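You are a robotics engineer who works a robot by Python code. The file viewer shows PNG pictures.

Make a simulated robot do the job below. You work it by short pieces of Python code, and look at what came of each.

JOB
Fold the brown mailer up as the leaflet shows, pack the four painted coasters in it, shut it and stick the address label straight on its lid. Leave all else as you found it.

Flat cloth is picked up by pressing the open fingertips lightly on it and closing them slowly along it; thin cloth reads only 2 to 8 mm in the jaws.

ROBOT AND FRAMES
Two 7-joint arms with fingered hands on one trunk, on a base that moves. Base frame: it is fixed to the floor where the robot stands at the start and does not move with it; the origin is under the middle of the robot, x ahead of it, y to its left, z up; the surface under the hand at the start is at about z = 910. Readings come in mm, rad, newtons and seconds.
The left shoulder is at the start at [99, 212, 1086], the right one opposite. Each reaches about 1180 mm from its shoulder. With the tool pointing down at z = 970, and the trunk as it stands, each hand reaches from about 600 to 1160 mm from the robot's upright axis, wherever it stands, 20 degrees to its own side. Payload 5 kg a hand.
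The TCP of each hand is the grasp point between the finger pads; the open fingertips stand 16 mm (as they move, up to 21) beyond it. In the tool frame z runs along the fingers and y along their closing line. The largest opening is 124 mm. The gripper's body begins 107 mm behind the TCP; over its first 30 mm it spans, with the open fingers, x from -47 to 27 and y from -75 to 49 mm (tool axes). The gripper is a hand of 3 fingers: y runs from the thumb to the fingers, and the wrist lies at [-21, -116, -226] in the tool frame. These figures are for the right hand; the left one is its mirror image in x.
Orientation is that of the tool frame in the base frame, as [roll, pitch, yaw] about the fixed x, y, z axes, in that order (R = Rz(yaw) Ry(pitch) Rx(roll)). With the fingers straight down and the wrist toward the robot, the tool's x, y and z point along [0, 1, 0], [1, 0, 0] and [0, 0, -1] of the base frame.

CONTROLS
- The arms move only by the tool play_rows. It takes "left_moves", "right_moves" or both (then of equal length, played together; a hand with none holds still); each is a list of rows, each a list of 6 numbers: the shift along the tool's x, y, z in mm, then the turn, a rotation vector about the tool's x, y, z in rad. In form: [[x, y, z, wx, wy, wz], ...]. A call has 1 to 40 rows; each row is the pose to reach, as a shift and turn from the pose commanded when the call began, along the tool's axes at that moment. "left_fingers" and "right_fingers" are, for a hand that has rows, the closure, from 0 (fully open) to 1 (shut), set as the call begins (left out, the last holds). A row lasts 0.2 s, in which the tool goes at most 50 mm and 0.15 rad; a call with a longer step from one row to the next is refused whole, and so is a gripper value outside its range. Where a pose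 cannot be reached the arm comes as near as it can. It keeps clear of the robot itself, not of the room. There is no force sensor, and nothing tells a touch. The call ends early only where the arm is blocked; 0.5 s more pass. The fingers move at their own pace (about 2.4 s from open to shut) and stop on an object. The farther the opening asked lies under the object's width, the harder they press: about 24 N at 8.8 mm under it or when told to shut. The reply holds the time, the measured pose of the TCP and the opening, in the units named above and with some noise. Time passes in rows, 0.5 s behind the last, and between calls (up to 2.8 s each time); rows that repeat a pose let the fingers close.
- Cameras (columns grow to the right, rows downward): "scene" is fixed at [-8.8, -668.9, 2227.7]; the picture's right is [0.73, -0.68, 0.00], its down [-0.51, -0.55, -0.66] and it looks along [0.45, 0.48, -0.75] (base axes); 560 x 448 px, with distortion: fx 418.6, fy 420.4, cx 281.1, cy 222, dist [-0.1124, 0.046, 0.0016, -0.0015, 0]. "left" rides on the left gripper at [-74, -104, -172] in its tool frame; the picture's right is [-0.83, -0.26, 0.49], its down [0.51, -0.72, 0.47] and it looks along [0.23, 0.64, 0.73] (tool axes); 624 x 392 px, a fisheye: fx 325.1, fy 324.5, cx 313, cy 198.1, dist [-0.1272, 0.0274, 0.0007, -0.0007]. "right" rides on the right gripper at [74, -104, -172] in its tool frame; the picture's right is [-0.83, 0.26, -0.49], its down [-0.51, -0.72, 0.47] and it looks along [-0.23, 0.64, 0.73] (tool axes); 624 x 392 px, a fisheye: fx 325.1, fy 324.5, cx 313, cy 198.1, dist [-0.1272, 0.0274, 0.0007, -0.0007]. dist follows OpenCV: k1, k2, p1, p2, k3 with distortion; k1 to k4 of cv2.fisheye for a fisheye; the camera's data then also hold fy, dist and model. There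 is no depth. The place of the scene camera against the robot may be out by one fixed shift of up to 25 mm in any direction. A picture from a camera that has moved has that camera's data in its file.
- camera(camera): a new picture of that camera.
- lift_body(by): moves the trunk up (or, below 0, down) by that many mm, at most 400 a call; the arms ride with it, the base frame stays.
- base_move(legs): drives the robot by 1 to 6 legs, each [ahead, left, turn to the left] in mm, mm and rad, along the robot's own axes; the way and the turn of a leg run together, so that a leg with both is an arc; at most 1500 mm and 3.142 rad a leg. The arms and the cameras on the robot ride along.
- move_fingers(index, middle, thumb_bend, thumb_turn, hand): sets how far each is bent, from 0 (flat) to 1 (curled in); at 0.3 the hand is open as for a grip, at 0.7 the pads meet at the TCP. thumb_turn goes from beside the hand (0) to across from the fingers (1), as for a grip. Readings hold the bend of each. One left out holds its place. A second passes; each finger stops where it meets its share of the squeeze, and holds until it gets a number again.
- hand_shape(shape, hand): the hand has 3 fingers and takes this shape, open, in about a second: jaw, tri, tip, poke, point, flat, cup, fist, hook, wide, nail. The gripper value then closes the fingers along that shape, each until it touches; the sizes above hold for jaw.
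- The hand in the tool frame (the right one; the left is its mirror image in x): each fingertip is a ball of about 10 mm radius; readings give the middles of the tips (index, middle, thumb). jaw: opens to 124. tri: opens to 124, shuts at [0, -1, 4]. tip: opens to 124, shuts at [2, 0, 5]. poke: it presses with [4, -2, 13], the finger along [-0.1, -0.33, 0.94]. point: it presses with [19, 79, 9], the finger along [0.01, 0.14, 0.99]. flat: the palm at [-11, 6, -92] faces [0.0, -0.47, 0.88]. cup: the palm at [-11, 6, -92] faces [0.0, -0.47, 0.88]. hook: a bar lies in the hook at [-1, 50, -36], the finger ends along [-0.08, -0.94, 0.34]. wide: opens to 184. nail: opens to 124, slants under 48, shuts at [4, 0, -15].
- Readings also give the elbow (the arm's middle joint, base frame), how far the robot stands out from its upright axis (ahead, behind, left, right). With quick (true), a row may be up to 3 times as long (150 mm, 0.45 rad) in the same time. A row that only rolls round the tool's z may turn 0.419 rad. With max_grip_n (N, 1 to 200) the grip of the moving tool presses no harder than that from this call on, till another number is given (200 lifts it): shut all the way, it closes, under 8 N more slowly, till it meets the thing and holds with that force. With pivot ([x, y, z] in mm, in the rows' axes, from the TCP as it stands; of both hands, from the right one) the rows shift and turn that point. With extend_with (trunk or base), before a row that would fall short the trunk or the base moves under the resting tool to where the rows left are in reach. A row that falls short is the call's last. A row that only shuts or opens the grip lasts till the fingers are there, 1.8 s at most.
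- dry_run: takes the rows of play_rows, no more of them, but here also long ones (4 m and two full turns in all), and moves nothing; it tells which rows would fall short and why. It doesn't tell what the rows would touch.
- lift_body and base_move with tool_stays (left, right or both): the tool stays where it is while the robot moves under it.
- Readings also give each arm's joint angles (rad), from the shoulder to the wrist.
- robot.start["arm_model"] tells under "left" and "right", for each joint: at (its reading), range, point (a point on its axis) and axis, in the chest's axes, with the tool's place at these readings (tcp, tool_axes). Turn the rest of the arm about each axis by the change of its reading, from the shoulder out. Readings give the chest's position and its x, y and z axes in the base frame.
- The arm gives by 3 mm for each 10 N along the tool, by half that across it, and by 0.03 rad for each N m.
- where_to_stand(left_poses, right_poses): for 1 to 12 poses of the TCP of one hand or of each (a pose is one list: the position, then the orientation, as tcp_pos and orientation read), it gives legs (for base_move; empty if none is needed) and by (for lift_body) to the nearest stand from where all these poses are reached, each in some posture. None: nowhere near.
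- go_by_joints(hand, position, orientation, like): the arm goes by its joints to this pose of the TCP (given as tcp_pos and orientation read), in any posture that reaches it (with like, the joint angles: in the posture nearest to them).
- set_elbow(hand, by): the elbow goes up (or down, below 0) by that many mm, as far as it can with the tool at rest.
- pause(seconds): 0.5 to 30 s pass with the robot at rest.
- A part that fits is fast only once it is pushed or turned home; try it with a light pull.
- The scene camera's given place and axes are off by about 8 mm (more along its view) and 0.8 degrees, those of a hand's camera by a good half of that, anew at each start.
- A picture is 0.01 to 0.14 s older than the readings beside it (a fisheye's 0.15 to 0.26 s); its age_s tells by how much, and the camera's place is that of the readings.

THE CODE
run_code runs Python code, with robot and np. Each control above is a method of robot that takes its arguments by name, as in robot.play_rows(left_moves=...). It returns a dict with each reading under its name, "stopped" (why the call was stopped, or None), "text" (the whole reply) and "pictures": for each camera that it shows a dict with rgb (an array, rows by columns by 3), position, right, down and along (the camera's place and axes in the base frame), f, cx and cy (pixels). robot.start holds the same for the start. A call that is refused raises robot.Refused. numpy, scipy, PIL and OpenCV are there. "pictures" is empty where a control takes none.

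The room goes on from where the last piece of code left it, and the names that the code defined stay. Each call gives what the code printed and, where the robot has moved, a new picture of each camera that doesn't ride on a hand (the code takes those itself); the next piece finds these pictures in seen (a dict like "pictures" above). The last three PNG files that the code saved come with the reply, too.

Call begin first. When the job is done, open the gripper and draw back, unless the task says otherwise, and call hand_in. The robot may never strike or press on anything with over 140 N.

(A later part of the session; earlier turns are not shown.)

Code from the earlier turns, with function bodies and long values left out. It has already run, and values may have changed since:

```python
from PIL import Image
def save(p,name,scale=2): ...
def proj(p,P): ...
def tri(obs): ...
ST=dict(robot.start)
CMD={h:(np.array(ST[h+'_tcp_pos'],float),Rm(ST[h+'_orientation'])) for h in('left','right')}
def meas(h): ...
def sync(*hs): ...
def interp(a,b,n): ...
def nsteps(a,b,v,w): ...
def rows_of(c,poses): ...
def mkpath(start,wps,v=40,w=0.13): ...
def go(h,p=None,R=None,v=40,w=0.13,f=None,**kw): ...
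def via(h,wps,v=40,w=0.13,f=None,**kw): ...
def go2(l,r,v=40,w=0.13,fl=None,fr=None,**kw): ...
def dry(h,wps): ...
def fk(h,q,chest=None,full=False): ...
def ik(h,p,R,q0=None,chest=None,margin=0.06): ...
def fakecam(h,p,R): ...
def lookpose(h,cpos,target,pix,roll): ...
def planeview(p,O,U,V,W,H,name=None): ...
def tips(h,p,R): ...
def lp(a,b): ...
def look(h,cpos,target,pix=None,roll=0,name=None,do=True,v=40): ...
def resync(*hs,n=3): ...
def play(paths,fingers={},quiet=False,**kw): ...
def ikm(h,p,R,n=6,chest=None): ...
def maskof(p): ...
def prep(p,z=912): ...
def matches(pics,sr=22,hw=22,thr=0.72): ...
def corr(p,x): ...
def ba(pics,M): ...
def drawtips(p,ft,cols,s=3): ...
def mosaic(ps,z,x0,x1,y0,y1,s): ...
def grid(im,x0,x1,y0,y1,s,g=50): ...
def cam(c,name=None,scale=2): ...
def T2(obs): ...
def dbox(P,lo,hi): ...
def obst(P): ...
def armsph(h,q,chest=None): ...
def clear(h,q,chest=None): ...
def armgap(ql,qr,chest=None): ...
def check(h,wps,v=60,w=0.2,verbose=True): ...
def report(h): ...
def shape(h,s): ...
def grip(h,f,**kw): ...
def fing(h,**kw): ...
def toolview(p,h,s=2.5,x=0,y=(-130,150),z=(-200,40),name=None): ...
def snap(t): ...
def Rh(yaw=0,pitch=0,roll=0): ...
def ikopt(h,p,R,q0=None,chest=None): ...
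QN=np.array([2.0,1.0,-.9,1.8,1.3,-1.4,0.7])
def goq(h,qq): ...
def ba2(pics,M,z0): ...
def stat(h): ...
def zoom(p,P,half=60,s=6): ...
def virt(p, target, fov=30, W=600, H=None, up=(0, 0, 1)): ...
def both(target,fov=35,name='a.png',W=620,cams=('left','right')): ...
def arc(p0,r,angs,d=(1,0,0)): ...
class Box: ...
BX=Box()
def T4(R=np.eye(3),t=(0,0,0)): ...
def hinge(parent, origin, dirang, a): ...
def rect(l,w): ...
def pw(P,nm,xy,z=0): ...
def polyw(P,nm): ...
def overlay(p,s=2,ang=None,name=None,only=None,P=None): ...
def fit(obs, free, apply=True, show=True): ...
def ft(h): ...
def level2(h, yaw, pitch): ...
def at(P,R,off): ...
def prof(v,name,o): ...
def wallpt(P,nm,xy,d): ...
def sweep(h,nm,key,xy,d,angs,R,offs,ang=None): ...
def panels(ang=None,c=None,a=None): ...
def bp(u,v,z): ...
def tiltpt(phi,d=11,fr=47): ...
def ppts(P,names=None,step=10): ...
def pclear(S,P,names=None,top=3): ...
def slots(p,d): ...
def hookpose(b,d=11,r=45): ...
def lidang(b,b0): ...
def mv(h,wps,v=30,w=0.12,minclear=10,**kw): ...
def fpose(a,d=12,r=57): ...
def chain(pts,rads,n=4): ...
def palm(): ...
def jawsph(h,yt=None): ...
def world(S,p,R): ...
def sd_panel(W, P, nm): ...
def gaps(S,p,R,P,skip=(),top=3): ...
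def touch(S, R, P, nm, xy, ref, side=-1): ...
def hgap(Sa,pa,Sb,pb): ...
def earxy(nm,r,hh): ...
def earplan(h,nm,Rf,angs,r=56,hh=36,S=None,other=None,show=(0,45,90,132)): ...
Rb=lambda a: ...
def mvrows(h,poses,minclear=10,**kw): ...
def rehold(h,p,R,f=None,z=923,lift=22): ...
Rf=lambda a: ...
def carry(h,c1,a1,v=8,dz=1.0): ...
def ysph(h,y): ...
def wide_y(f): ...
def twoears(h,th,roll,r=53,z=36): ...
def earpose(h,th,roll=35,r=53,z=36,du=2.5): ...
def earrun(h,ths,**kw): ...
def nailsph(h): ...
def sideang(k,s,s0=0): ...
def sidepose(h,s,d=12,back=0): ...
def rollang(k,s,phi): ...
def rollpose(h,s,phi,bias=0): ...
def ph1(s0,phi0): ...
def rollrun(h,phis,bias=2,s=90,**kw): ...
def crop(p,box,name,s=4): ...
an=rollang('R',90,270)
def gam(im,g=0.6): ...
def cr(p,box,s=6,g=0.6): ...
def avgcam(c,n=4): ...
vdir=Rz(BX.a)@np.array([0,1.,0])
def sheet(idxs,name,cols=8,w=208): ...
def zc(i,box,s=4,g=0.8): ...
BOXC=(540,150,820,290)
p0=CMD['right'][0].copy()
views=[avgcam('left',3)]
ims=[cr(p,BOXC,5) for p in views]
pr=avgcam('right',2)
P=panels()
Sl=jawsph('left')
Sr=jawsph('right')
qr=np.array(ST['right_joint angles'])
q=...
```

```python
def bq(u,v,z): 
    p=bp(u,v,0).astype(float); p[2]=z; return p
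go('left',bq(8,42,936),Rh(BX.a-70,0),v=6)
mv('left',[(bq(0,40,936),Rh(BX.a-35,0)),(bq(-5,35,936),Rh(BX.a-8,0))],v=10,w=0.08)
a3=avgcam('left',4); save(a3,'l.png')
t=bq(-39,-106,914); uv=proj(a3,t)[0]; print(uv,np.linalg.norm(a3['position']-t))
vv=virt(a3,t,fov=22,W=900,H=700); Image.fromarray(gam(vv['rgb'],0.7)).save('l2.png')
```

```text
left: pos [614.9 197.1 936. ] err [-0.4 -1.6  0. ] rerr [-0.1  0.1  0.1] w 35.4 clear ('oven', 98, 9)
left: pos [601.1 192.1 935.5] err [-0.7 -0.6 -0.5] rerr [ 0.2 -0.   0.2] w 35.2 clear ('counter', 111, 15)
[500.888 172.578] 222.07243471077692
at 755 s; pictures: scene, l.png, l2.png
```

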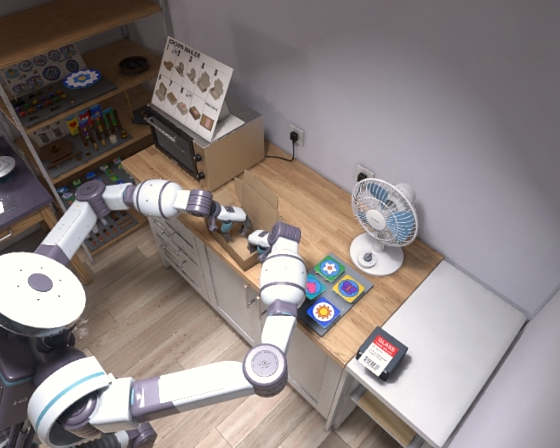

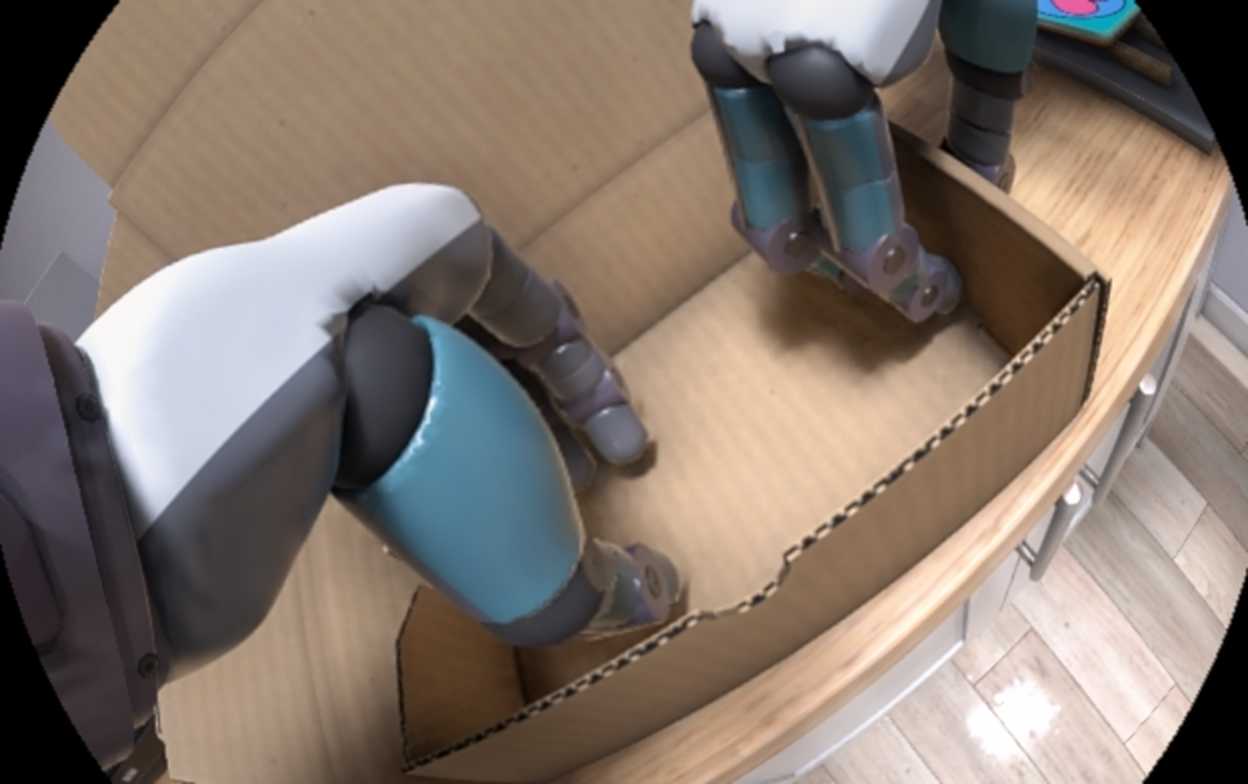

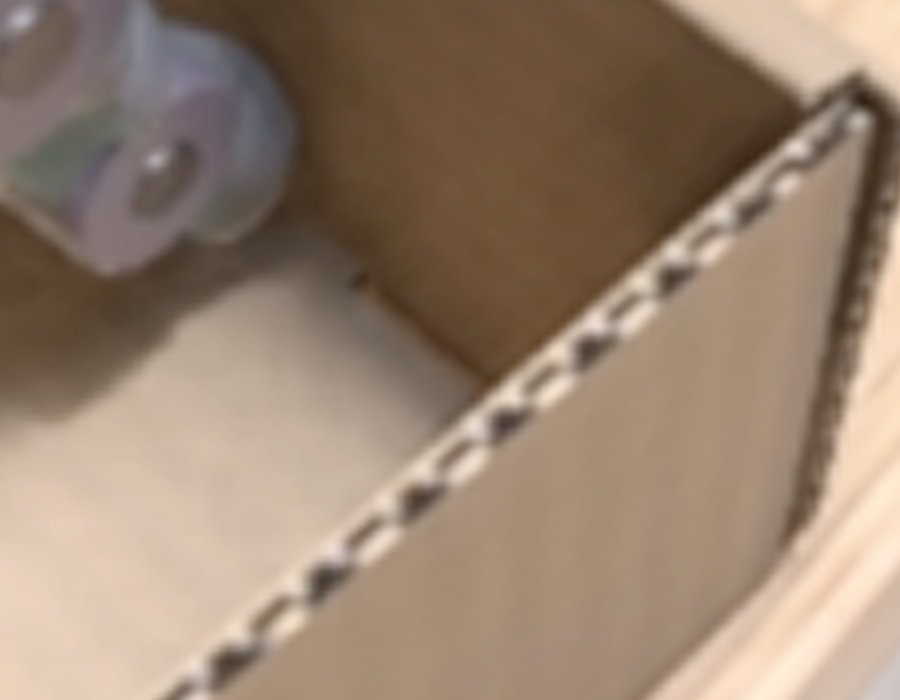

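```python
go('left',bq(-5,30,921),None,v=3)
grip('right',0.86); grip('right',1.0)
print(stat('right'))
p0=CMD['right'][0].copy()
def tabview(n=3,fov=18,t=None,c='left'):
    a=avgcam(c,n); vv=virt(a,bq(-32,-106,914) if t is None else t,fov=fov,W=600,H=450); return gam(vv['rgb'],0.7)
ims=[tabview()]
for pit in [-5,-10]:
    go('right',p0,Rh(BX.a+90,pit),w=0.03); print(ST['right_fingertips'])
    ims.append(tabview())
grip('right',0.8); robot.pause(seconds=0.5)
ims.append(tabview())
Image.fromarray(np.vstack([np.hstack(ims[:2]),np.hstack(ims[2:])])).save('l.png')
```

```text
left: pos [601.  188.4 928.6] err [-0.4  0.7  7.6] rerr [ 0.1 -0.1  0.1] w 36.0 clear ('counter', 102, 15)
right grip 0.86 [0.66, 0.66, 0.67, 1.0] [[8.3, 17.4, 4.5], [-15.6, 18.0, 2.7], [-0.6, -9.9, 2.4]] 16.4
right grip 1.0 [0.67, 0.66, 0.72, 1.0] [[9.9, 15.6, 4.2], [-15.0, 16.8, 3.1], [1.5, -7.2, 2.3]] 12.2
cmd [591.9  43.7 934. ] err [ 1.8 -0.7  0.8] tips [[585.0, 59.3, 930.6], [609.9, 58.6, 931.7], [591.7, 35.9, 932.5]] ft [[9.9, 15.6, 4.2], [-15.0, 16.8, 3.1], [1.5, -7.2, 2.3]] rerr [ 0. -0. -0.]
right: pos [593.6  43.  935.3] err [ 1.7 -0.7  1.3] rerr [ 0.2 -0.1  0.1] w 11.2 clear ('counter', 109, 15)
[[9.9, 15.6, 4.2], [-15.0, 16.8, 3.1], [1.5, -7.2, 2.3]]
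right: pos [593.6  43.8 935.4] err [1.7 0.1 1.4] rerr [ 0.2 -0.1 -0.3] w 11.3 clear ('counter', 109, 15)
[[9.9, 15.6, 4.2], [-15.0, 16.8, 3.1], [-0.3, -8.0, 2.2]]
right grip 0.8 [0.6, 0.6, 0.62, 1.0] [[8.1, 24.6, 3.8], [-16.4, 25.5, 5.2], [0.2, -23.4, 4.5]] 29.7
at 764 s; pictures: scene, l.png
```

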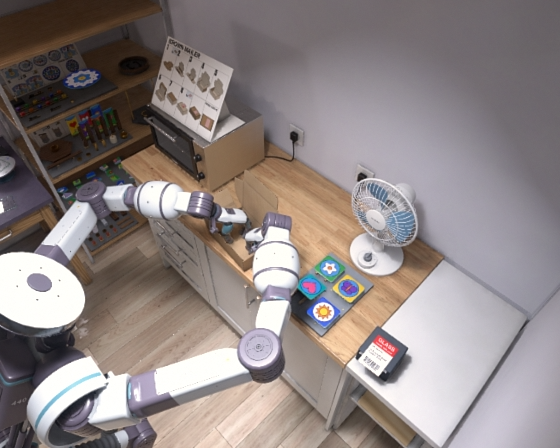

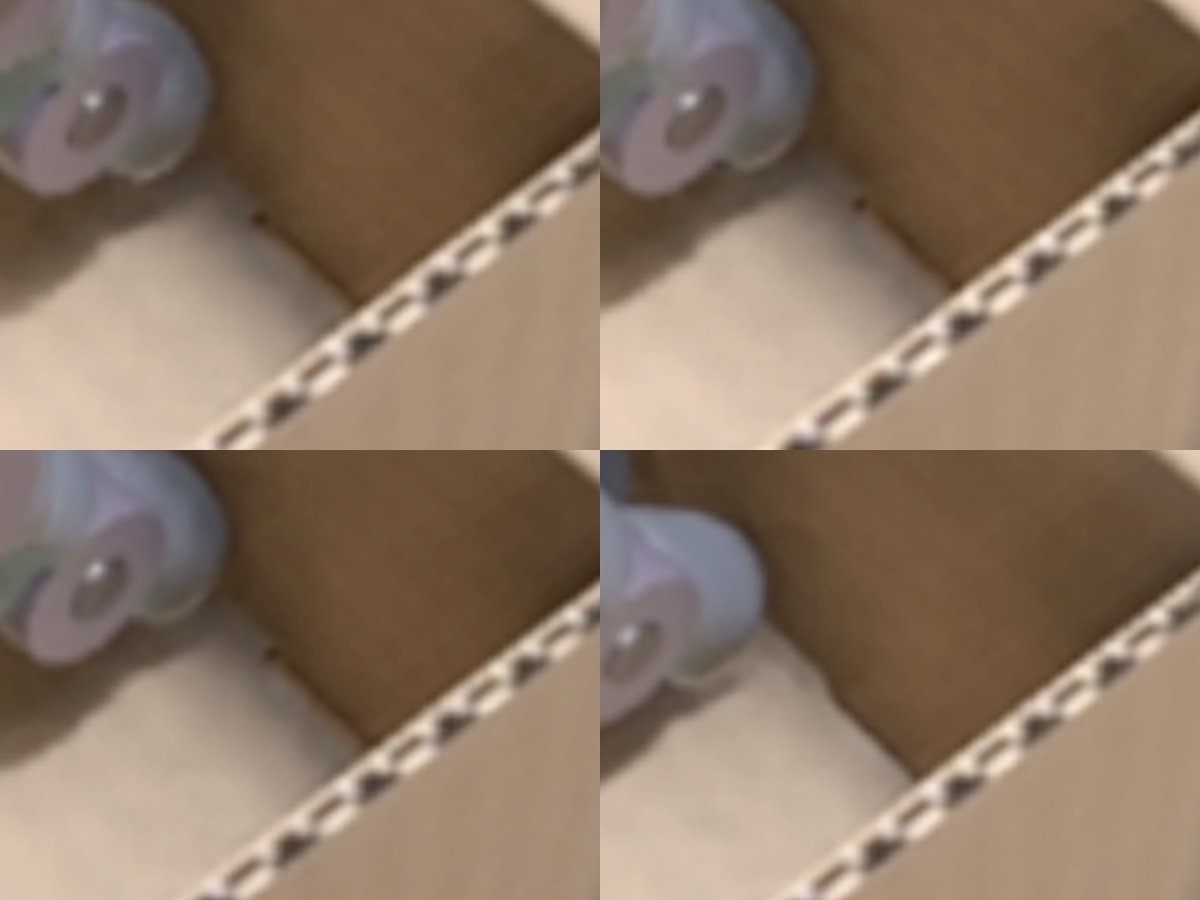

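```python
grip('right',0.85)
go('right',np.r_[p0[:2],952]+vdir*0.8,Rh(BX.a+90,0),v=4,w=0.04)
grip('right',1.0)
print(stat('right'))
ims=[tabview()]
for z in [944,936,928]:
    go('right',np.r_[CMD['right'][0][:2],z],None,v=2); print(ST['right_fingertips'])
    if z<940: ims.append(tabview())
Image.fromarray(np.hstack(ims)).save('l.png')
```

```text
right grip 0.85 [0.66, 0.65, 0.65, 1.0] [[8.6, 17.4, 4.4], [-16.1, 17.5, 4.4], [0.7, -9.6, 1.9]] 18.0
right: pos [592.9  41.9 952.5] err [ 0.9 -2.6  0.5] rerr [-0.3  0.   0.1] w 17.6 clear ('counter', 123, 15)
right grip 1.0 [0.66, 0.66, 0.71, 1.0] [[8.1, 17.3, 5.1], [-14.9, 17.3, 4.2], [0.4, -6.9, 2.7]] 8.7
cmd [592.   44.5 952. ] err [ 1.8 -1.9 -1.5] tips [[587.0, 60.4, 945.3], [609.9, 58.7, 946.2], [592.9, 35.7, 947.8]] ft [[8.1, 17.3, 5.1], [-14.9, 17.3, 4.2], [0.4, -6.9, 2.7]] rerr [-0.3  0.   0.1]
right: pos [593.   43.2 949.6] err [ 1.  -1.3  5.6] rerr [-0.1 -0.1  0. ] w 8.3 clear ('counter', 122, 15)
[[7.8, 16.3, 4.9], [-14.9, 17.3, 4.2], [0.4, -6.9, 2.7]]
right: pos [592.5  42.6 949.2] err [ 0.5 -1.9 13.2] rerr [ 0.2 -0.4  0. ] w 8.6 clear ('counter', 122, 15)
[[7.8, 16.3, 4.9], [-14.9, 17.3, 4.2], [0.4, -6.9, 2.7]]
right: pos [592.1  43.4 948. ] err [ 0.1 -1.1 20. ] rerr [ 0.5 -0.6 -0.1] w 9.6 clear ('counter', 121, 15)
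[[7.8, 16.3, 4.9], [-16.4, 16.0, 3.6], [0.3, -7.9, 2.4]]
at 772 s; pictures: scene, l.png
```

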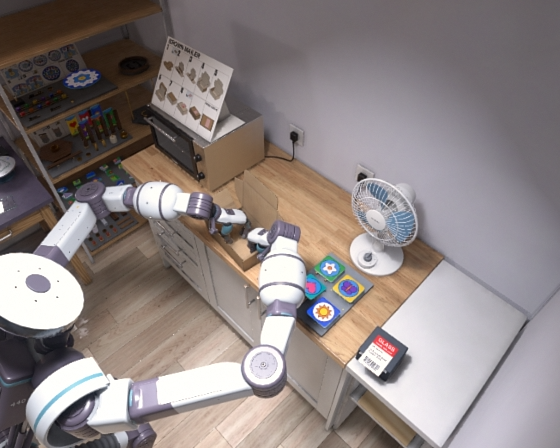

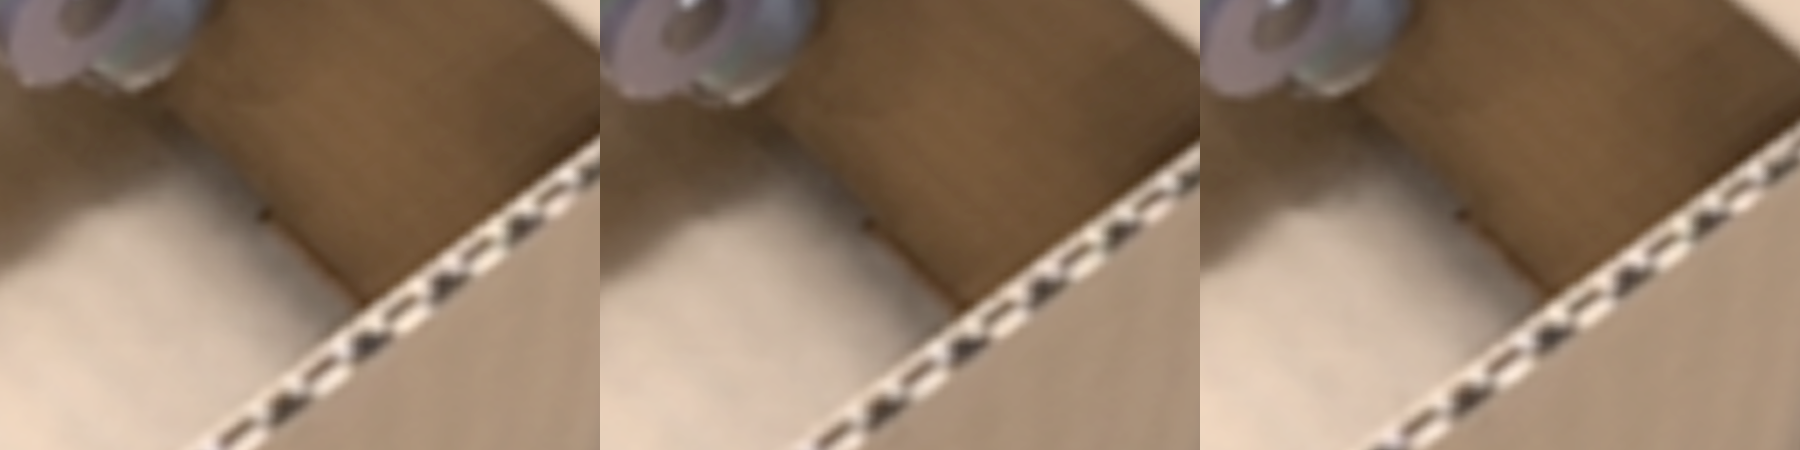

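```python
go('right',np.r_[CMD['right'][0][:2],940],None,v=4)
ims=[tabview()]
grip('right',0.78); robot.pause(seconds=0.5)
ims.append(tabview())
print(stat('right'))
Image.fromarray(np.hstack(ims)).save('l.png')
save(avgcam('left',2),'l2.png')
```

```text
right: pos [592.7  43.7 948.4] err [ 0.7 -0.8  8.4] rerr [ 0.2 -0.2 -0.1] w 9.8 clear ('counter', 124, 15)
right grip 0.78 [0.62, 0.61, 0.62, 1.0] [[7.5, 24.3, 3.8], [-16.8, 23.7, 5.1], [-1.3, -24.7, 4.1]] 28.7
cmd [592.   44.5 940. ] err [ 2.4 -2.   0.5] tips [[588.8, 67.3, 936.6], [613.0, 64.8, 935.4], [593.8, 17.8, 936.4]] ft [[7.5, 24.3, 3.8], [-16.8, 23.7, 5.1], [-1.3, -24.7, 4.1]] rerr [-0.1 -0.2 -0.1]
at 777 s; pictures: scene, l.png, l2.png
```

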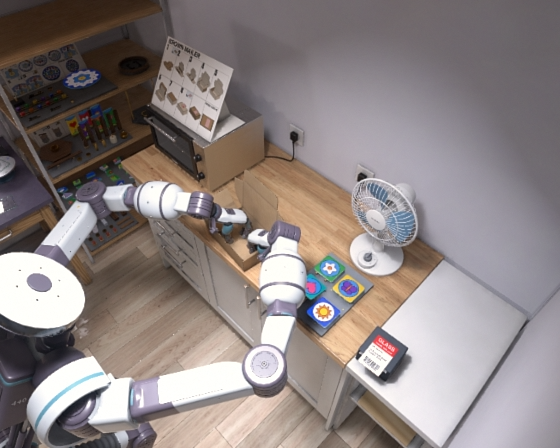

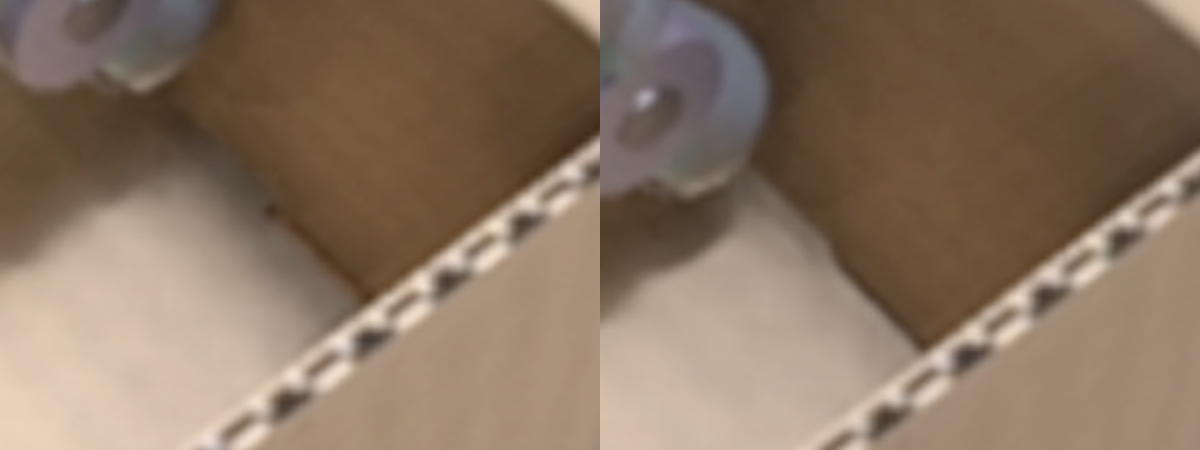

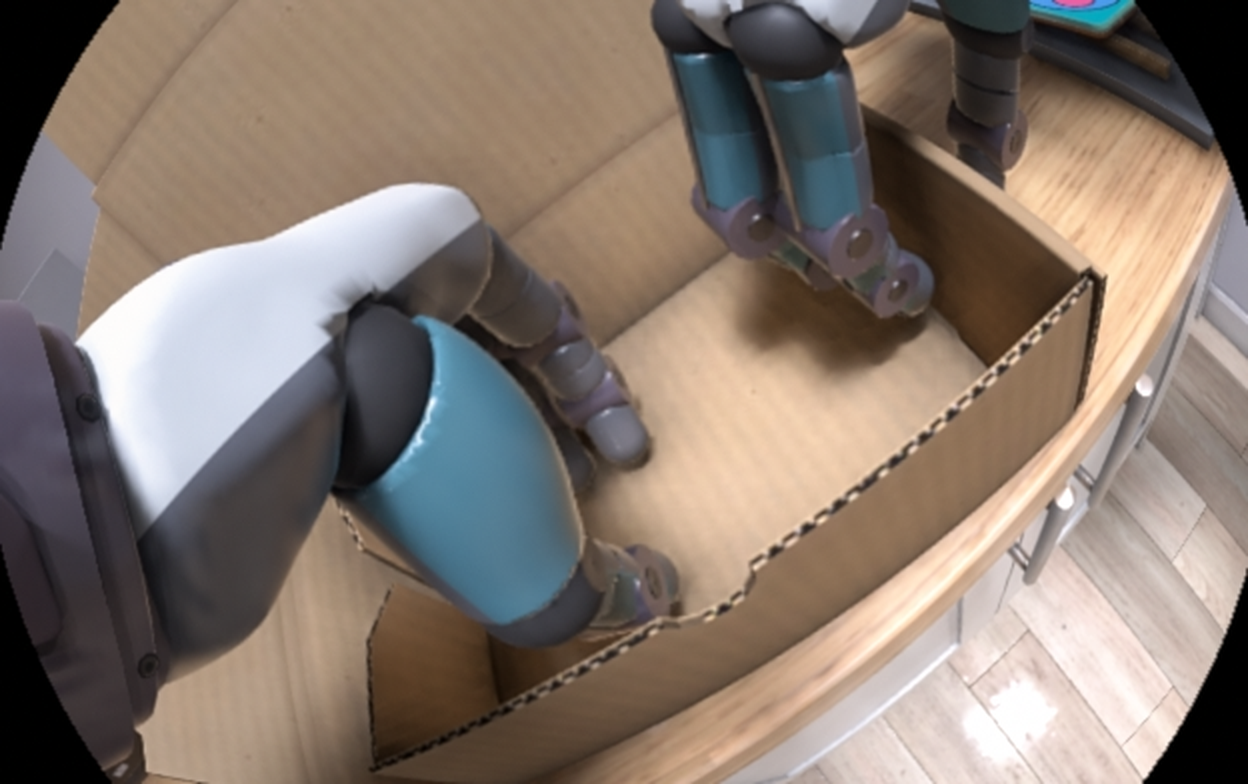

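```python
grip('right',0.9)
al=avgcam('left',2); ar=avgcam('right',2)
overlay(al,name='l.png',only=['base','back','front','lid','sR','rR','eFL','eBL']); overlay(ar,name='r.png',only=['base','back','front','lid','sR','rR','tuck','dustR'])
```

```text
right grip 0.9 [0.67, 0.66, 0.67, 1.0] [[8.5, 16.1, 4.1], [-14.3, 17.5, 3.0], [1.4, -7.5, 0.0]] 16.2
at 779 s; pictures: scene, l.png, r.png
```

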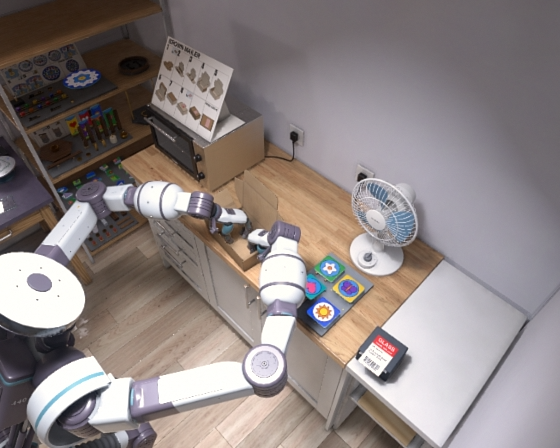

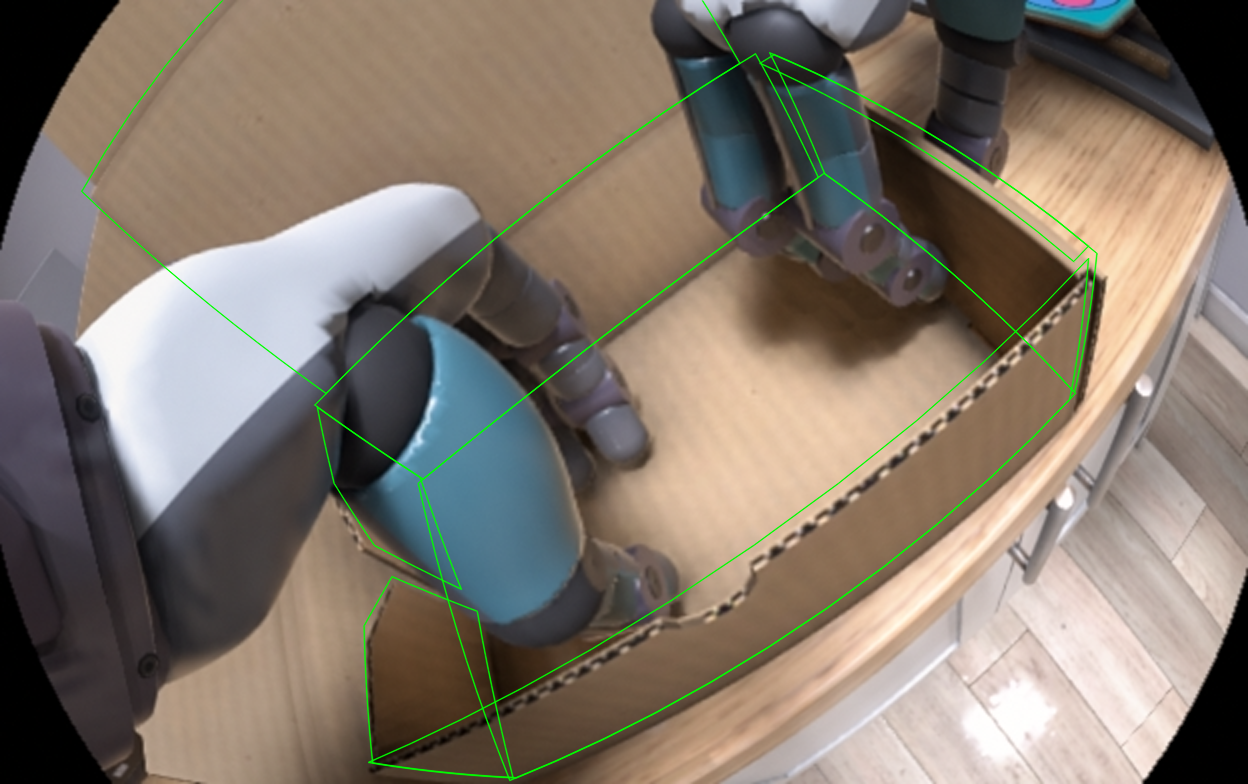

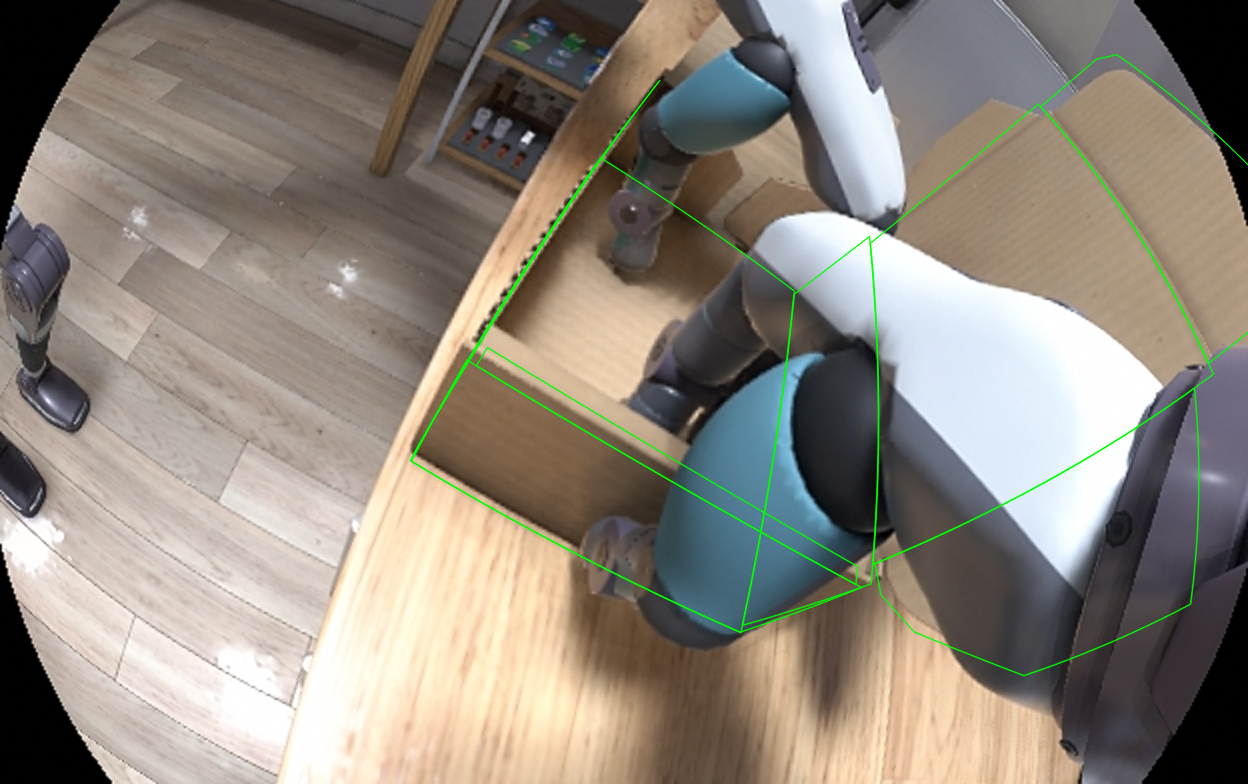

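```python
BX.c=BX.c+np.array([-0.5,2.5]); BX.ang.update(back=85,front=91.5,lid=1)
P=panels()
Rr=Rh(BX.a+90,5); pr_=bq(16,-114,938); Sr=jawsph('right'); qr,e=ik('right',pr_,Rr,np.array(ST['right_joint angles']),margin=0.02)
print('right',gaps(Sr,pr_,Rr,P,skip=('iR','sR','eFR','eBR')))
Sl=ysph('left',11); res=[]
for yaw in [-90,-75,-60,-45]:
  for pit in [0,15,30,45]:
    for roll in [-15,0,15]:
      R=Rh(BX.a+yaw,pit,roll); W=world(Sl,np.zeros(3),R); lo=[12,25,38][int(np.argmin(W[[12,25,38],2]))]
      for ti in [12,25]:
        tgt=bq(-52 if ti==12 else -40,-110,913+68.9+10.5); p=tgt-W[ti,:3]
        q,e=ikopt('left',p,R,QN if not isinstance(QN,dict) else QN['left'])
        res.append((yaw,pit,roll,ti,gaps(Sl,p,R,P,top=3),hgap(Sl,(p,R),Sr,(pr_,Rr)),armgap(q,qr),round(e,1),clear('left',q)[:2]))
for r in res:
    if r[5]>12 and r[7]<1 and r[4][0][0]>=0: print(r)
```

```text
right [(10, 'rR', 5), (12, 'base', 12), (29, 'dustR', 52)]
(-90, 0, 0, 25, [(1, 'iR', 12), (1, 'rR', 12), (2, 'sR', 12)], 15, 37, 0.0, ('counter', 170))
(-90, 0, 15, 12, [(2, 'iR', 12), (2, 'rR', 12), (3, 'sR', 12)], 19, 51, 0.0, ('counter', 170))
(-90, 15, 0, 25, [(1, 'iR', 12), (1, 'rR', 12), (2, 'sR', 12)], 16, 54, 0.0, ('counter', 130))
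(-90, 15, 15, 12, [(2, 'iR', 12), (2, 'rR', 12), (3, 'sR', 12)], 17, 67, 0.0, ('counter', 137))
(-90, 30, 0, 25, [(1, 'iR', 12), (1, 'rR', 12), (2, 'sR', 12)], 18, 71, 0.0, ('counter', 73))
(-90, 30, 15, 12, [(2, 'iR', 12), (2, 'rR', 12), (3, 'sR', 12)], 16, 83, 0.0, ('counter', 86))
(-90, 45, 0, 25, [(1, 'rR', 12), (2, 'iR', 12), (2, 'sR', 12)], 18, 88, 0.0, ('counter', 24))
(-90, 45, 15, 12, [(2, 'iR', 12), (2, 'rR', 12), (3, 'sR', 12)], 17, 99, 0.0, ('counter', 36))
(-75, 30, 0, 25, [(1, 'front', 38), (1, 'rR', 12), (1, 'sR', 12)], 16, 80, 0.0, ('counter', 91))
(-75, 30, 15, 12, [(2, 'iR', 12), (2, 'rR', 12), (3, 'sR', 12)], 16, 92, 0.0, ('counter', 117))
(-75, 45, 15, 12, [(1, 'front', 33), (2, 'iR', 12), (2, 'rR', 12)], 19, 109, 0.0, ('counter', 75))
(-60, 30, 15, 12, [(2, 'iR', 12), (2, 'rR', 12), (3, 'front', 36)], 16, 98, 0.0, ('counter', 136))
at 779 s; pictures: none, as the robot has not moved
```

```python
grip('right',0.8)
go('right',pr_+np.array([0,-1.5,0]),Rr,v=5,w=0.04)
grip('right',0.97); print(stat('right'))
Rl=Rh(BX.a-90,15,3); W=world(Sl,np.zeros(3),Rl); pl_=bq(-39,-110,913+68.9+10.5)-W[25,:3]
go('left',bq(-5,30,960),None,v=10)
mv('left',[(bq(-15,20,1020),Rh(BX.a-30,0))],v=20,f=1.0)
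mv('left',[(bq(-40,0,1030),Rh(BX.a-80,12)),(pl_+[0,0,14],Rl)],v=20)
print(stat('left'), stat('right'))
al=avgcam('left',2); ar=avgcam('right',2)
overlay(al,name='l.png',only=['rR']); overlay(ar,name='r.png',only=['rR'])
```

```text
right grip 0.8 [0.63, 0.63, 0.64, 1.0] [[8.8, 21.8, 4.4], [-14.9, 21.7, 2.6], [1.2, -11.4, 1.5]] 26.4
right: pos [612.9  41.4 936.3] err [ 2.  -2.2 -1.7] rerr [-0.2  0.1  0.1] w 25.4 clear ('counter', 107, 15)
right grip 0.97 [0.67, 0.66, 0.67, 1.0] [[8.8, 17.0, 3.3], [-14.3, 17.7, 4.1], [1.2, -7.1, 1.0]] 15.6
cmd [610.9  43.6 938. ] err [ 1.  -2.6 -1.9] tips [[604.4, 58.8, 934.2], [627.5, 57.8, 933.5], [610.2, 34.1, 934.5]] ft [[8.8, 17.0, 3.3], [-14.3, 17.7, 4.1], [1.2, -7.1, 1.0]] rerr [-0.2  0.   0. ]
left: pos [599.5 190.3 960.2] err [-1.4  0.1  0.2] rerr [ 0.  -0.1  0. ] w 33.7 clear ('counter', 133, 15)
left: pos [ 589.4  177.7 1021.9] err [-0.8 -3.3  1.9] rerr [ 0.   0.  -0.2] w 0.0 clear ('oven', 183, 9)
left: pos [ 542.4   65.5 1008.2] err [ 0.4 -0.3  1.5] rerr [-0.   0.   0.4] w 0.0 clear ('counter', 152, 8)
cmd [ 542.    65.8 1006.7] err [ 0.4 -0.3  1.5] tips [[532.7, 58.5, 1004.9], [557.2, 60.1, 1005.6], [541.7, 68.8, 1004.3]] ft [[-9.4, 6.5, 4.7], [14.9, 3.5, 4.4], [-1.1, -4.2, 2.9]] rerr [-0.   0.   0.4] cmd [610.9  43.6 938. ] err [ 1.9 -2.  -2.1] tips [[605.3, 59.4, 934.0], [628.4, 58.5, 933.3], [611.1, 34.7, 934.3]] ft [[8.8, 17.0, 3.3], [-14.3, 17.7, 4.1], [1.2, -7.1, 1.0]] rerr [-0.2  0.1  0.1]
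at 789 s; pictures: scene, l.png, r.png
```

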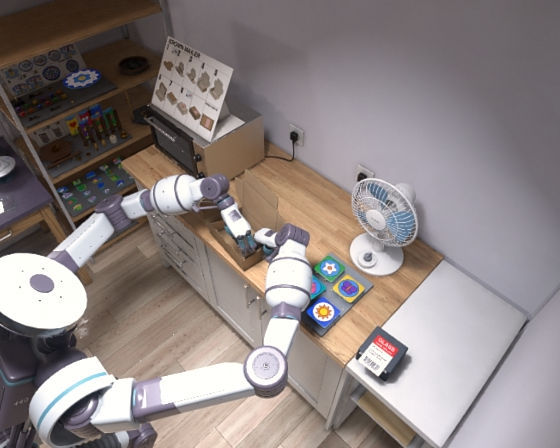

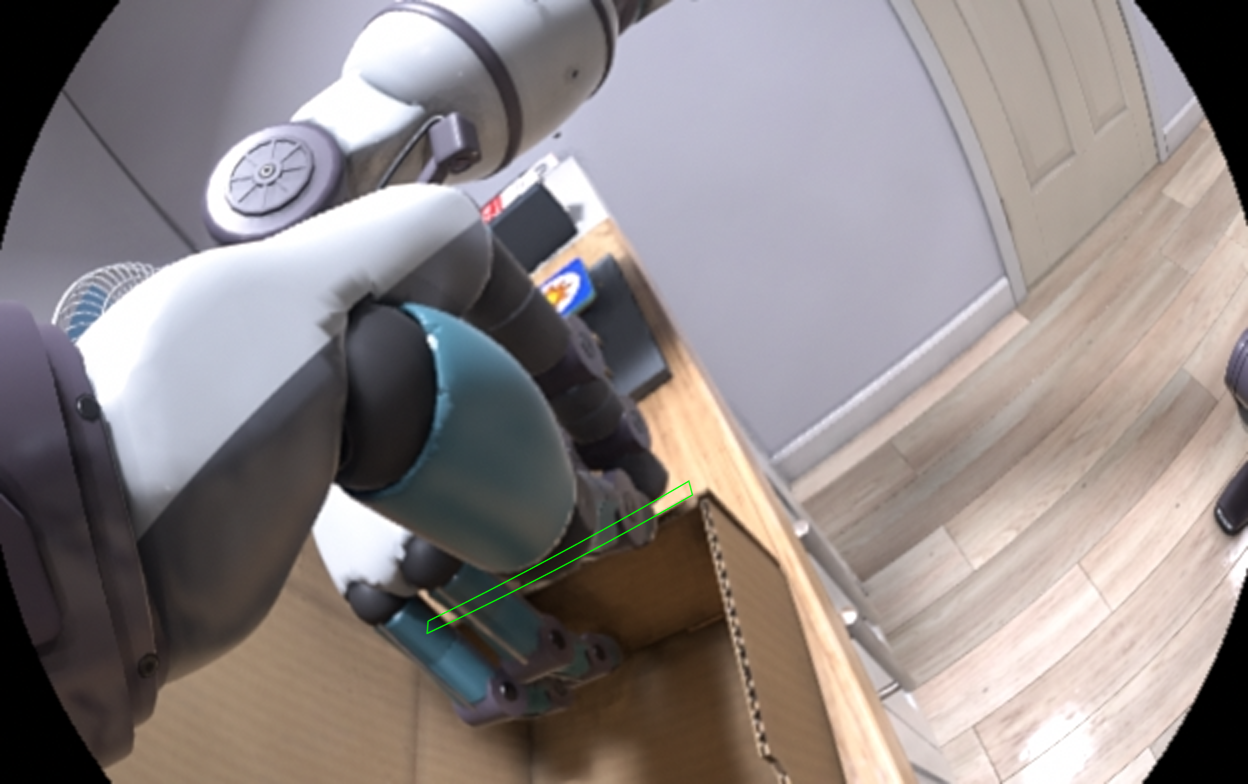

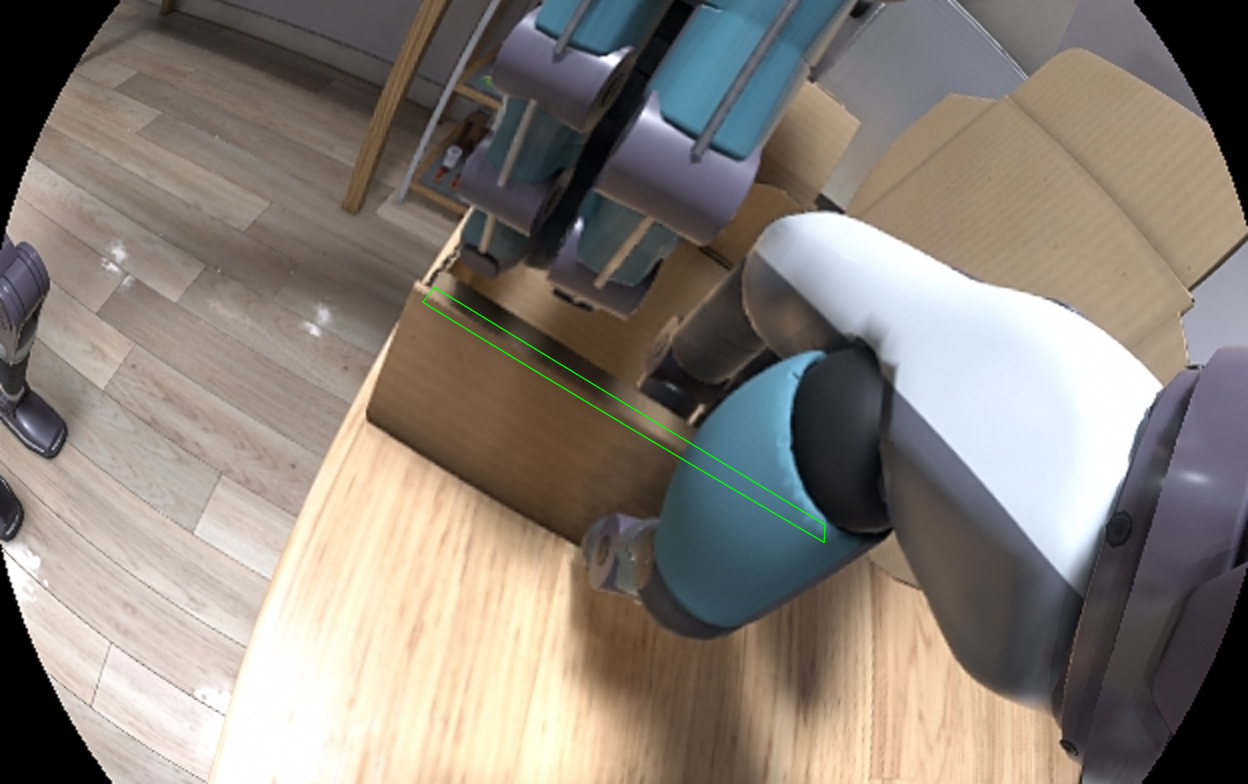

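```python
def P2(uv): return (np.array(uv)+.5)/2-.5
try: print(tri([(al,P2((708,491))),(ar,P2((415,286)))]), pw(P,'sR',(68.9,73.5)),pw(P,'sR',(68.9,-73.5)))
except Exception as e: print(e)
grip('left',0.93)
print(stat('left'))
```

```text
(array([519.96 ,  57.17 , 975.379]), [0.03150584002735278, 0.03150584002719521]) [668.124  39.198 979.9  ] [521.548  50.357 979.9  ]
left grip 0.93 [0.67, 0.67, 0.68, 1.0] [[-7.7, 13.6, 5.3], [14.7, 13.7, 4.7], [-0.1, -14.7, 4.3]] 7.6
cmd [ 542.    65.8 1006.7] err [0.3 0.1 1.5] tips [[533.9, 51.8, 1006.3], [556.2, 50.6, 1008.0], [543.3, 78.9, 1000.2]] ft [[-7.7, 13.6, 5.3], [14.7, 13.7, 4.7], [-0.1, -14.7, 4.3]] rerr [-0.1  0.   0.4]
at 792 s; pictures: scene
```

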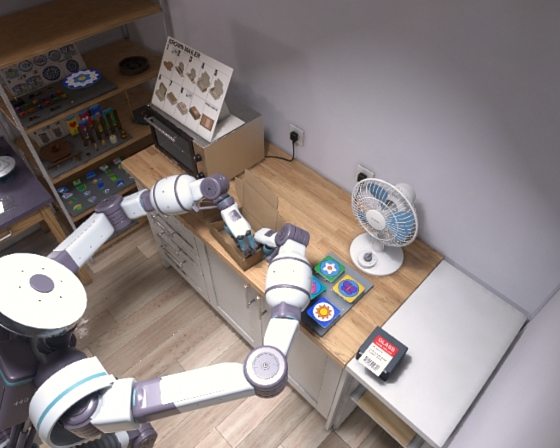

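```python
pl_=np.array([542,71,992.]); go('left',pl_+[0,0,2],None,v=4)
print(stat('left'))
go('left',pl_+[0,0,-4],None,v=2)
print(stat('left'))
al=avgcam('left',2); ar=avgcam('right',2)
Image.fromarray(np.vstack([zc(ar,(180,90,380,220),6),zc(al,(250,220,450,350),6,0.6)])).save('r.png')
```

```text
left: pos [541.6  68.4 995.5] err [-0.4 -2.6  1.5] rerr [-0.1  0.   0.4] w 8.0 clear ('counter', 141, 8)
cmd [542.  71. 994.] err [-0.4 -2.6  1.5] tips [[533.2, 54.3, 993.6], [555.5, 53.1, 995.3], [542.6, 81.4, 987.5]] ft [[-7.7, 13.6, 5.3], [14.7, 13.7, 4.7], [-0.1, -14.7, 4.3]] rerr [-0.1  0.   0.4]
left: pos [540.7  68.1 992.9] err [-1.3 -2.9  4.9] rerr [-0.5 -0.1  0.3] w 8.5 clear ('counter', 141, 8)
cmd [542.  71. 988.] err [-1.3 -2.9  4.9] tips [[532.3, 54.0, 991.0], [554.5, 53.2, 992.9], [541.8, 81.1, 984.8]] ft [[-7.7, 13.6, 5.3], [14.6, 13.4, 4.5], [-0.1, -14.7, 4.3]] rerr [-0.5 -0.1  0.3]
at 795 s; pictures: scene, r.png
```

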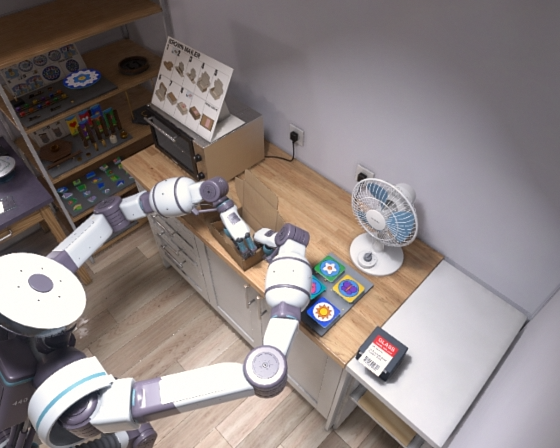

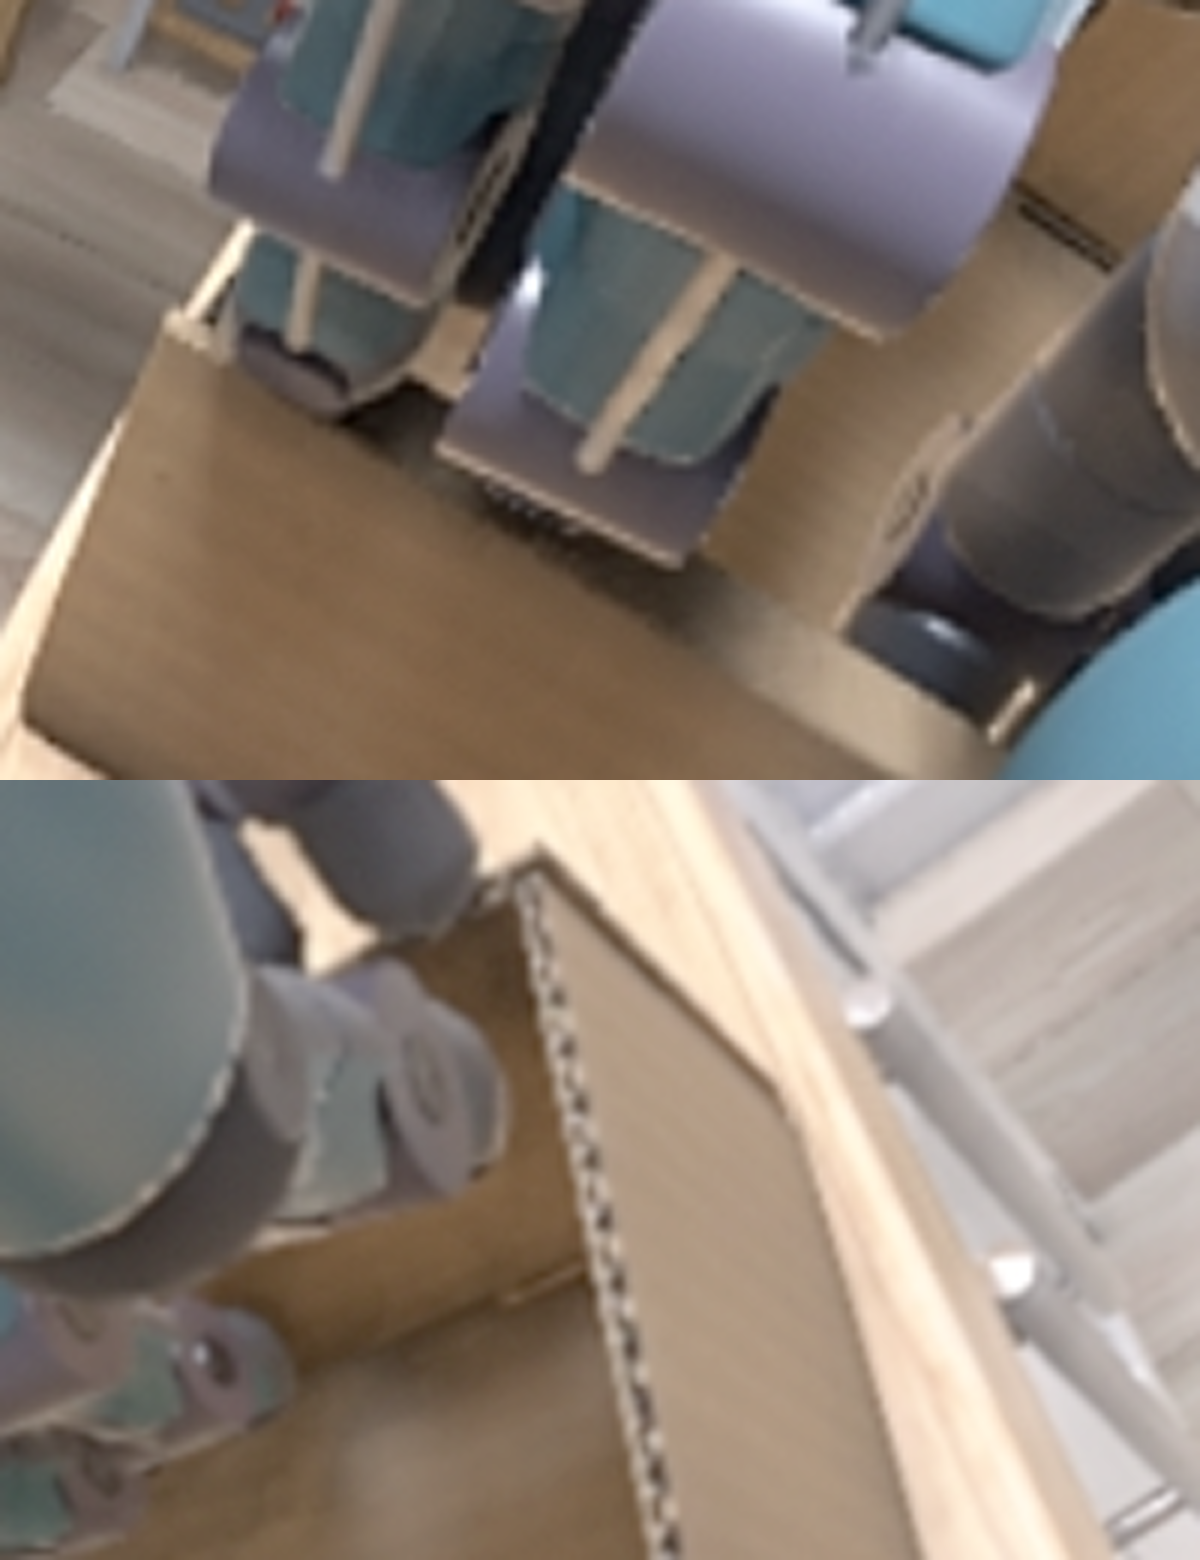

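```python
go('left',[543,76,997],None,v=3); print(stat('left'))
go('left',[543,75.5,991],None,v=2); print(stat('left'))
grip('right',0.88); grip('right',1.0)
T=bq(-36,-104,914)
ims=[tabview(t=T)]
for z in [986,981]:
    go('left',[543,75.5,z],None,v=2); print(stat('left')); ims.append(tabview(t=T))
print(stat('right'))
Image.fromarray(np.hstack(ims)).save('l.png')
ar=avgcam('right',2); Image.fromarray(zc(ar,(180,90,380,220),6)).save('r.png')
```

```text
left: pos [541.9  74.2 997.4] err [-1.1 -1.8  0.4] rerr [ 0.1 -0.   0.3] w 8.1 clear ('counter', 145, 8)
cmd [543.  76. 997.] err [-1.1 -1.8  0.4] tips [[533.5, 60.2, 995.4], [556.9, 59.8, 997.5], [543.0, 87.3, 989.5]] ft [[-7.7, 13.6, 5.3], [15.8, 12.9, 4.2], [-0.1, -14.7, 4.3]] rerr [ 0.1 -0.   0.3]
left: pos [541.9  75.  995. ] err [-1.1 -0.5  4. ] rerr [ 0.  -0.   0.3] w 8.1 clear ('counter', 142, 8)
cmd [543.   75.5 991. ] err [-1.1 -0.5  4. ] tips [[533.5, 60.9, 993.0], [556.3, 59.4, 994.8], [543.0, 88.0, 987.0]] ft [[-7.7, 13.6, 5.3], [15.2, 14.0, 4.8], [-0.1, -14.7, 4.3]] rerr [ 0.  -0.   0.3]
right grip 0.88 [0.66, 0.65, 0.66, 1.0] [[8.1, 18.0, 3.9], [-16.3, 17.2, 3.5], [0.6, -8.9, 2.0]] 16.1
right grip 1.0 [0.67, 0.66, 0.68, 1.0] [[7.9, 15.5, 3.9], [-15.5, 16.0, 4.1], [-0.1, -7.6, 1.4]] 12.3
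left: pos [542.1  72.9 993.8] err [-0.9 -2.6  7.8] rerr [-0.4 -0.1  0.2] w 9.0 clear ('counter', 140, 8)
cmd [543.   75.5 986. ] err [-0.9 -2.6  7.8] tips [[532.6, 59.0, 992.5], [556.4, 57.3, 993.7], [543.2, 85.9, 985.8]] ft [[-8.7, 13.7, 4.7], [15.2, 14.0, 4.8], [-0.1, -14.7, 4.3]] rerr [-0.4 -0.1  0.2]
left: pos [542.   73.1 993.4] err [-1.  -2.4 12.4] rerr [-0.9  0.1  0.3] w 8.5 clear ('counter', 139, 8)
cmd [543.   75.5 981. ] err [-1.  -2.4 12.4] tips [[533.0, 58.2, 992.2], [556.4, 57.5, 993.4], [543.0, 86.0, 985.2]] ft [[-8.2, 14.6, 5.0], [15.2, 14.0, 4.8], [-0.1, -14.7, 4.3]] rerr [-0.9  0.1  0.3]
cmd [610.9  43.6 938. ] err [ 2.2 -2.9 -0.3] tips [[606.4, 57.0, 935.1], [629.8, 55.8, 935.0], [612.6, 33.3, 935.7]] ft [[7.9, 15.5, 3.9], [-15.5, 16.0, 4.1], [-0.1, -7.6, 1.4]] rerr [-0.1 -0.   0.1]
at 801 s; pictures: scene, l.png, r.png
```

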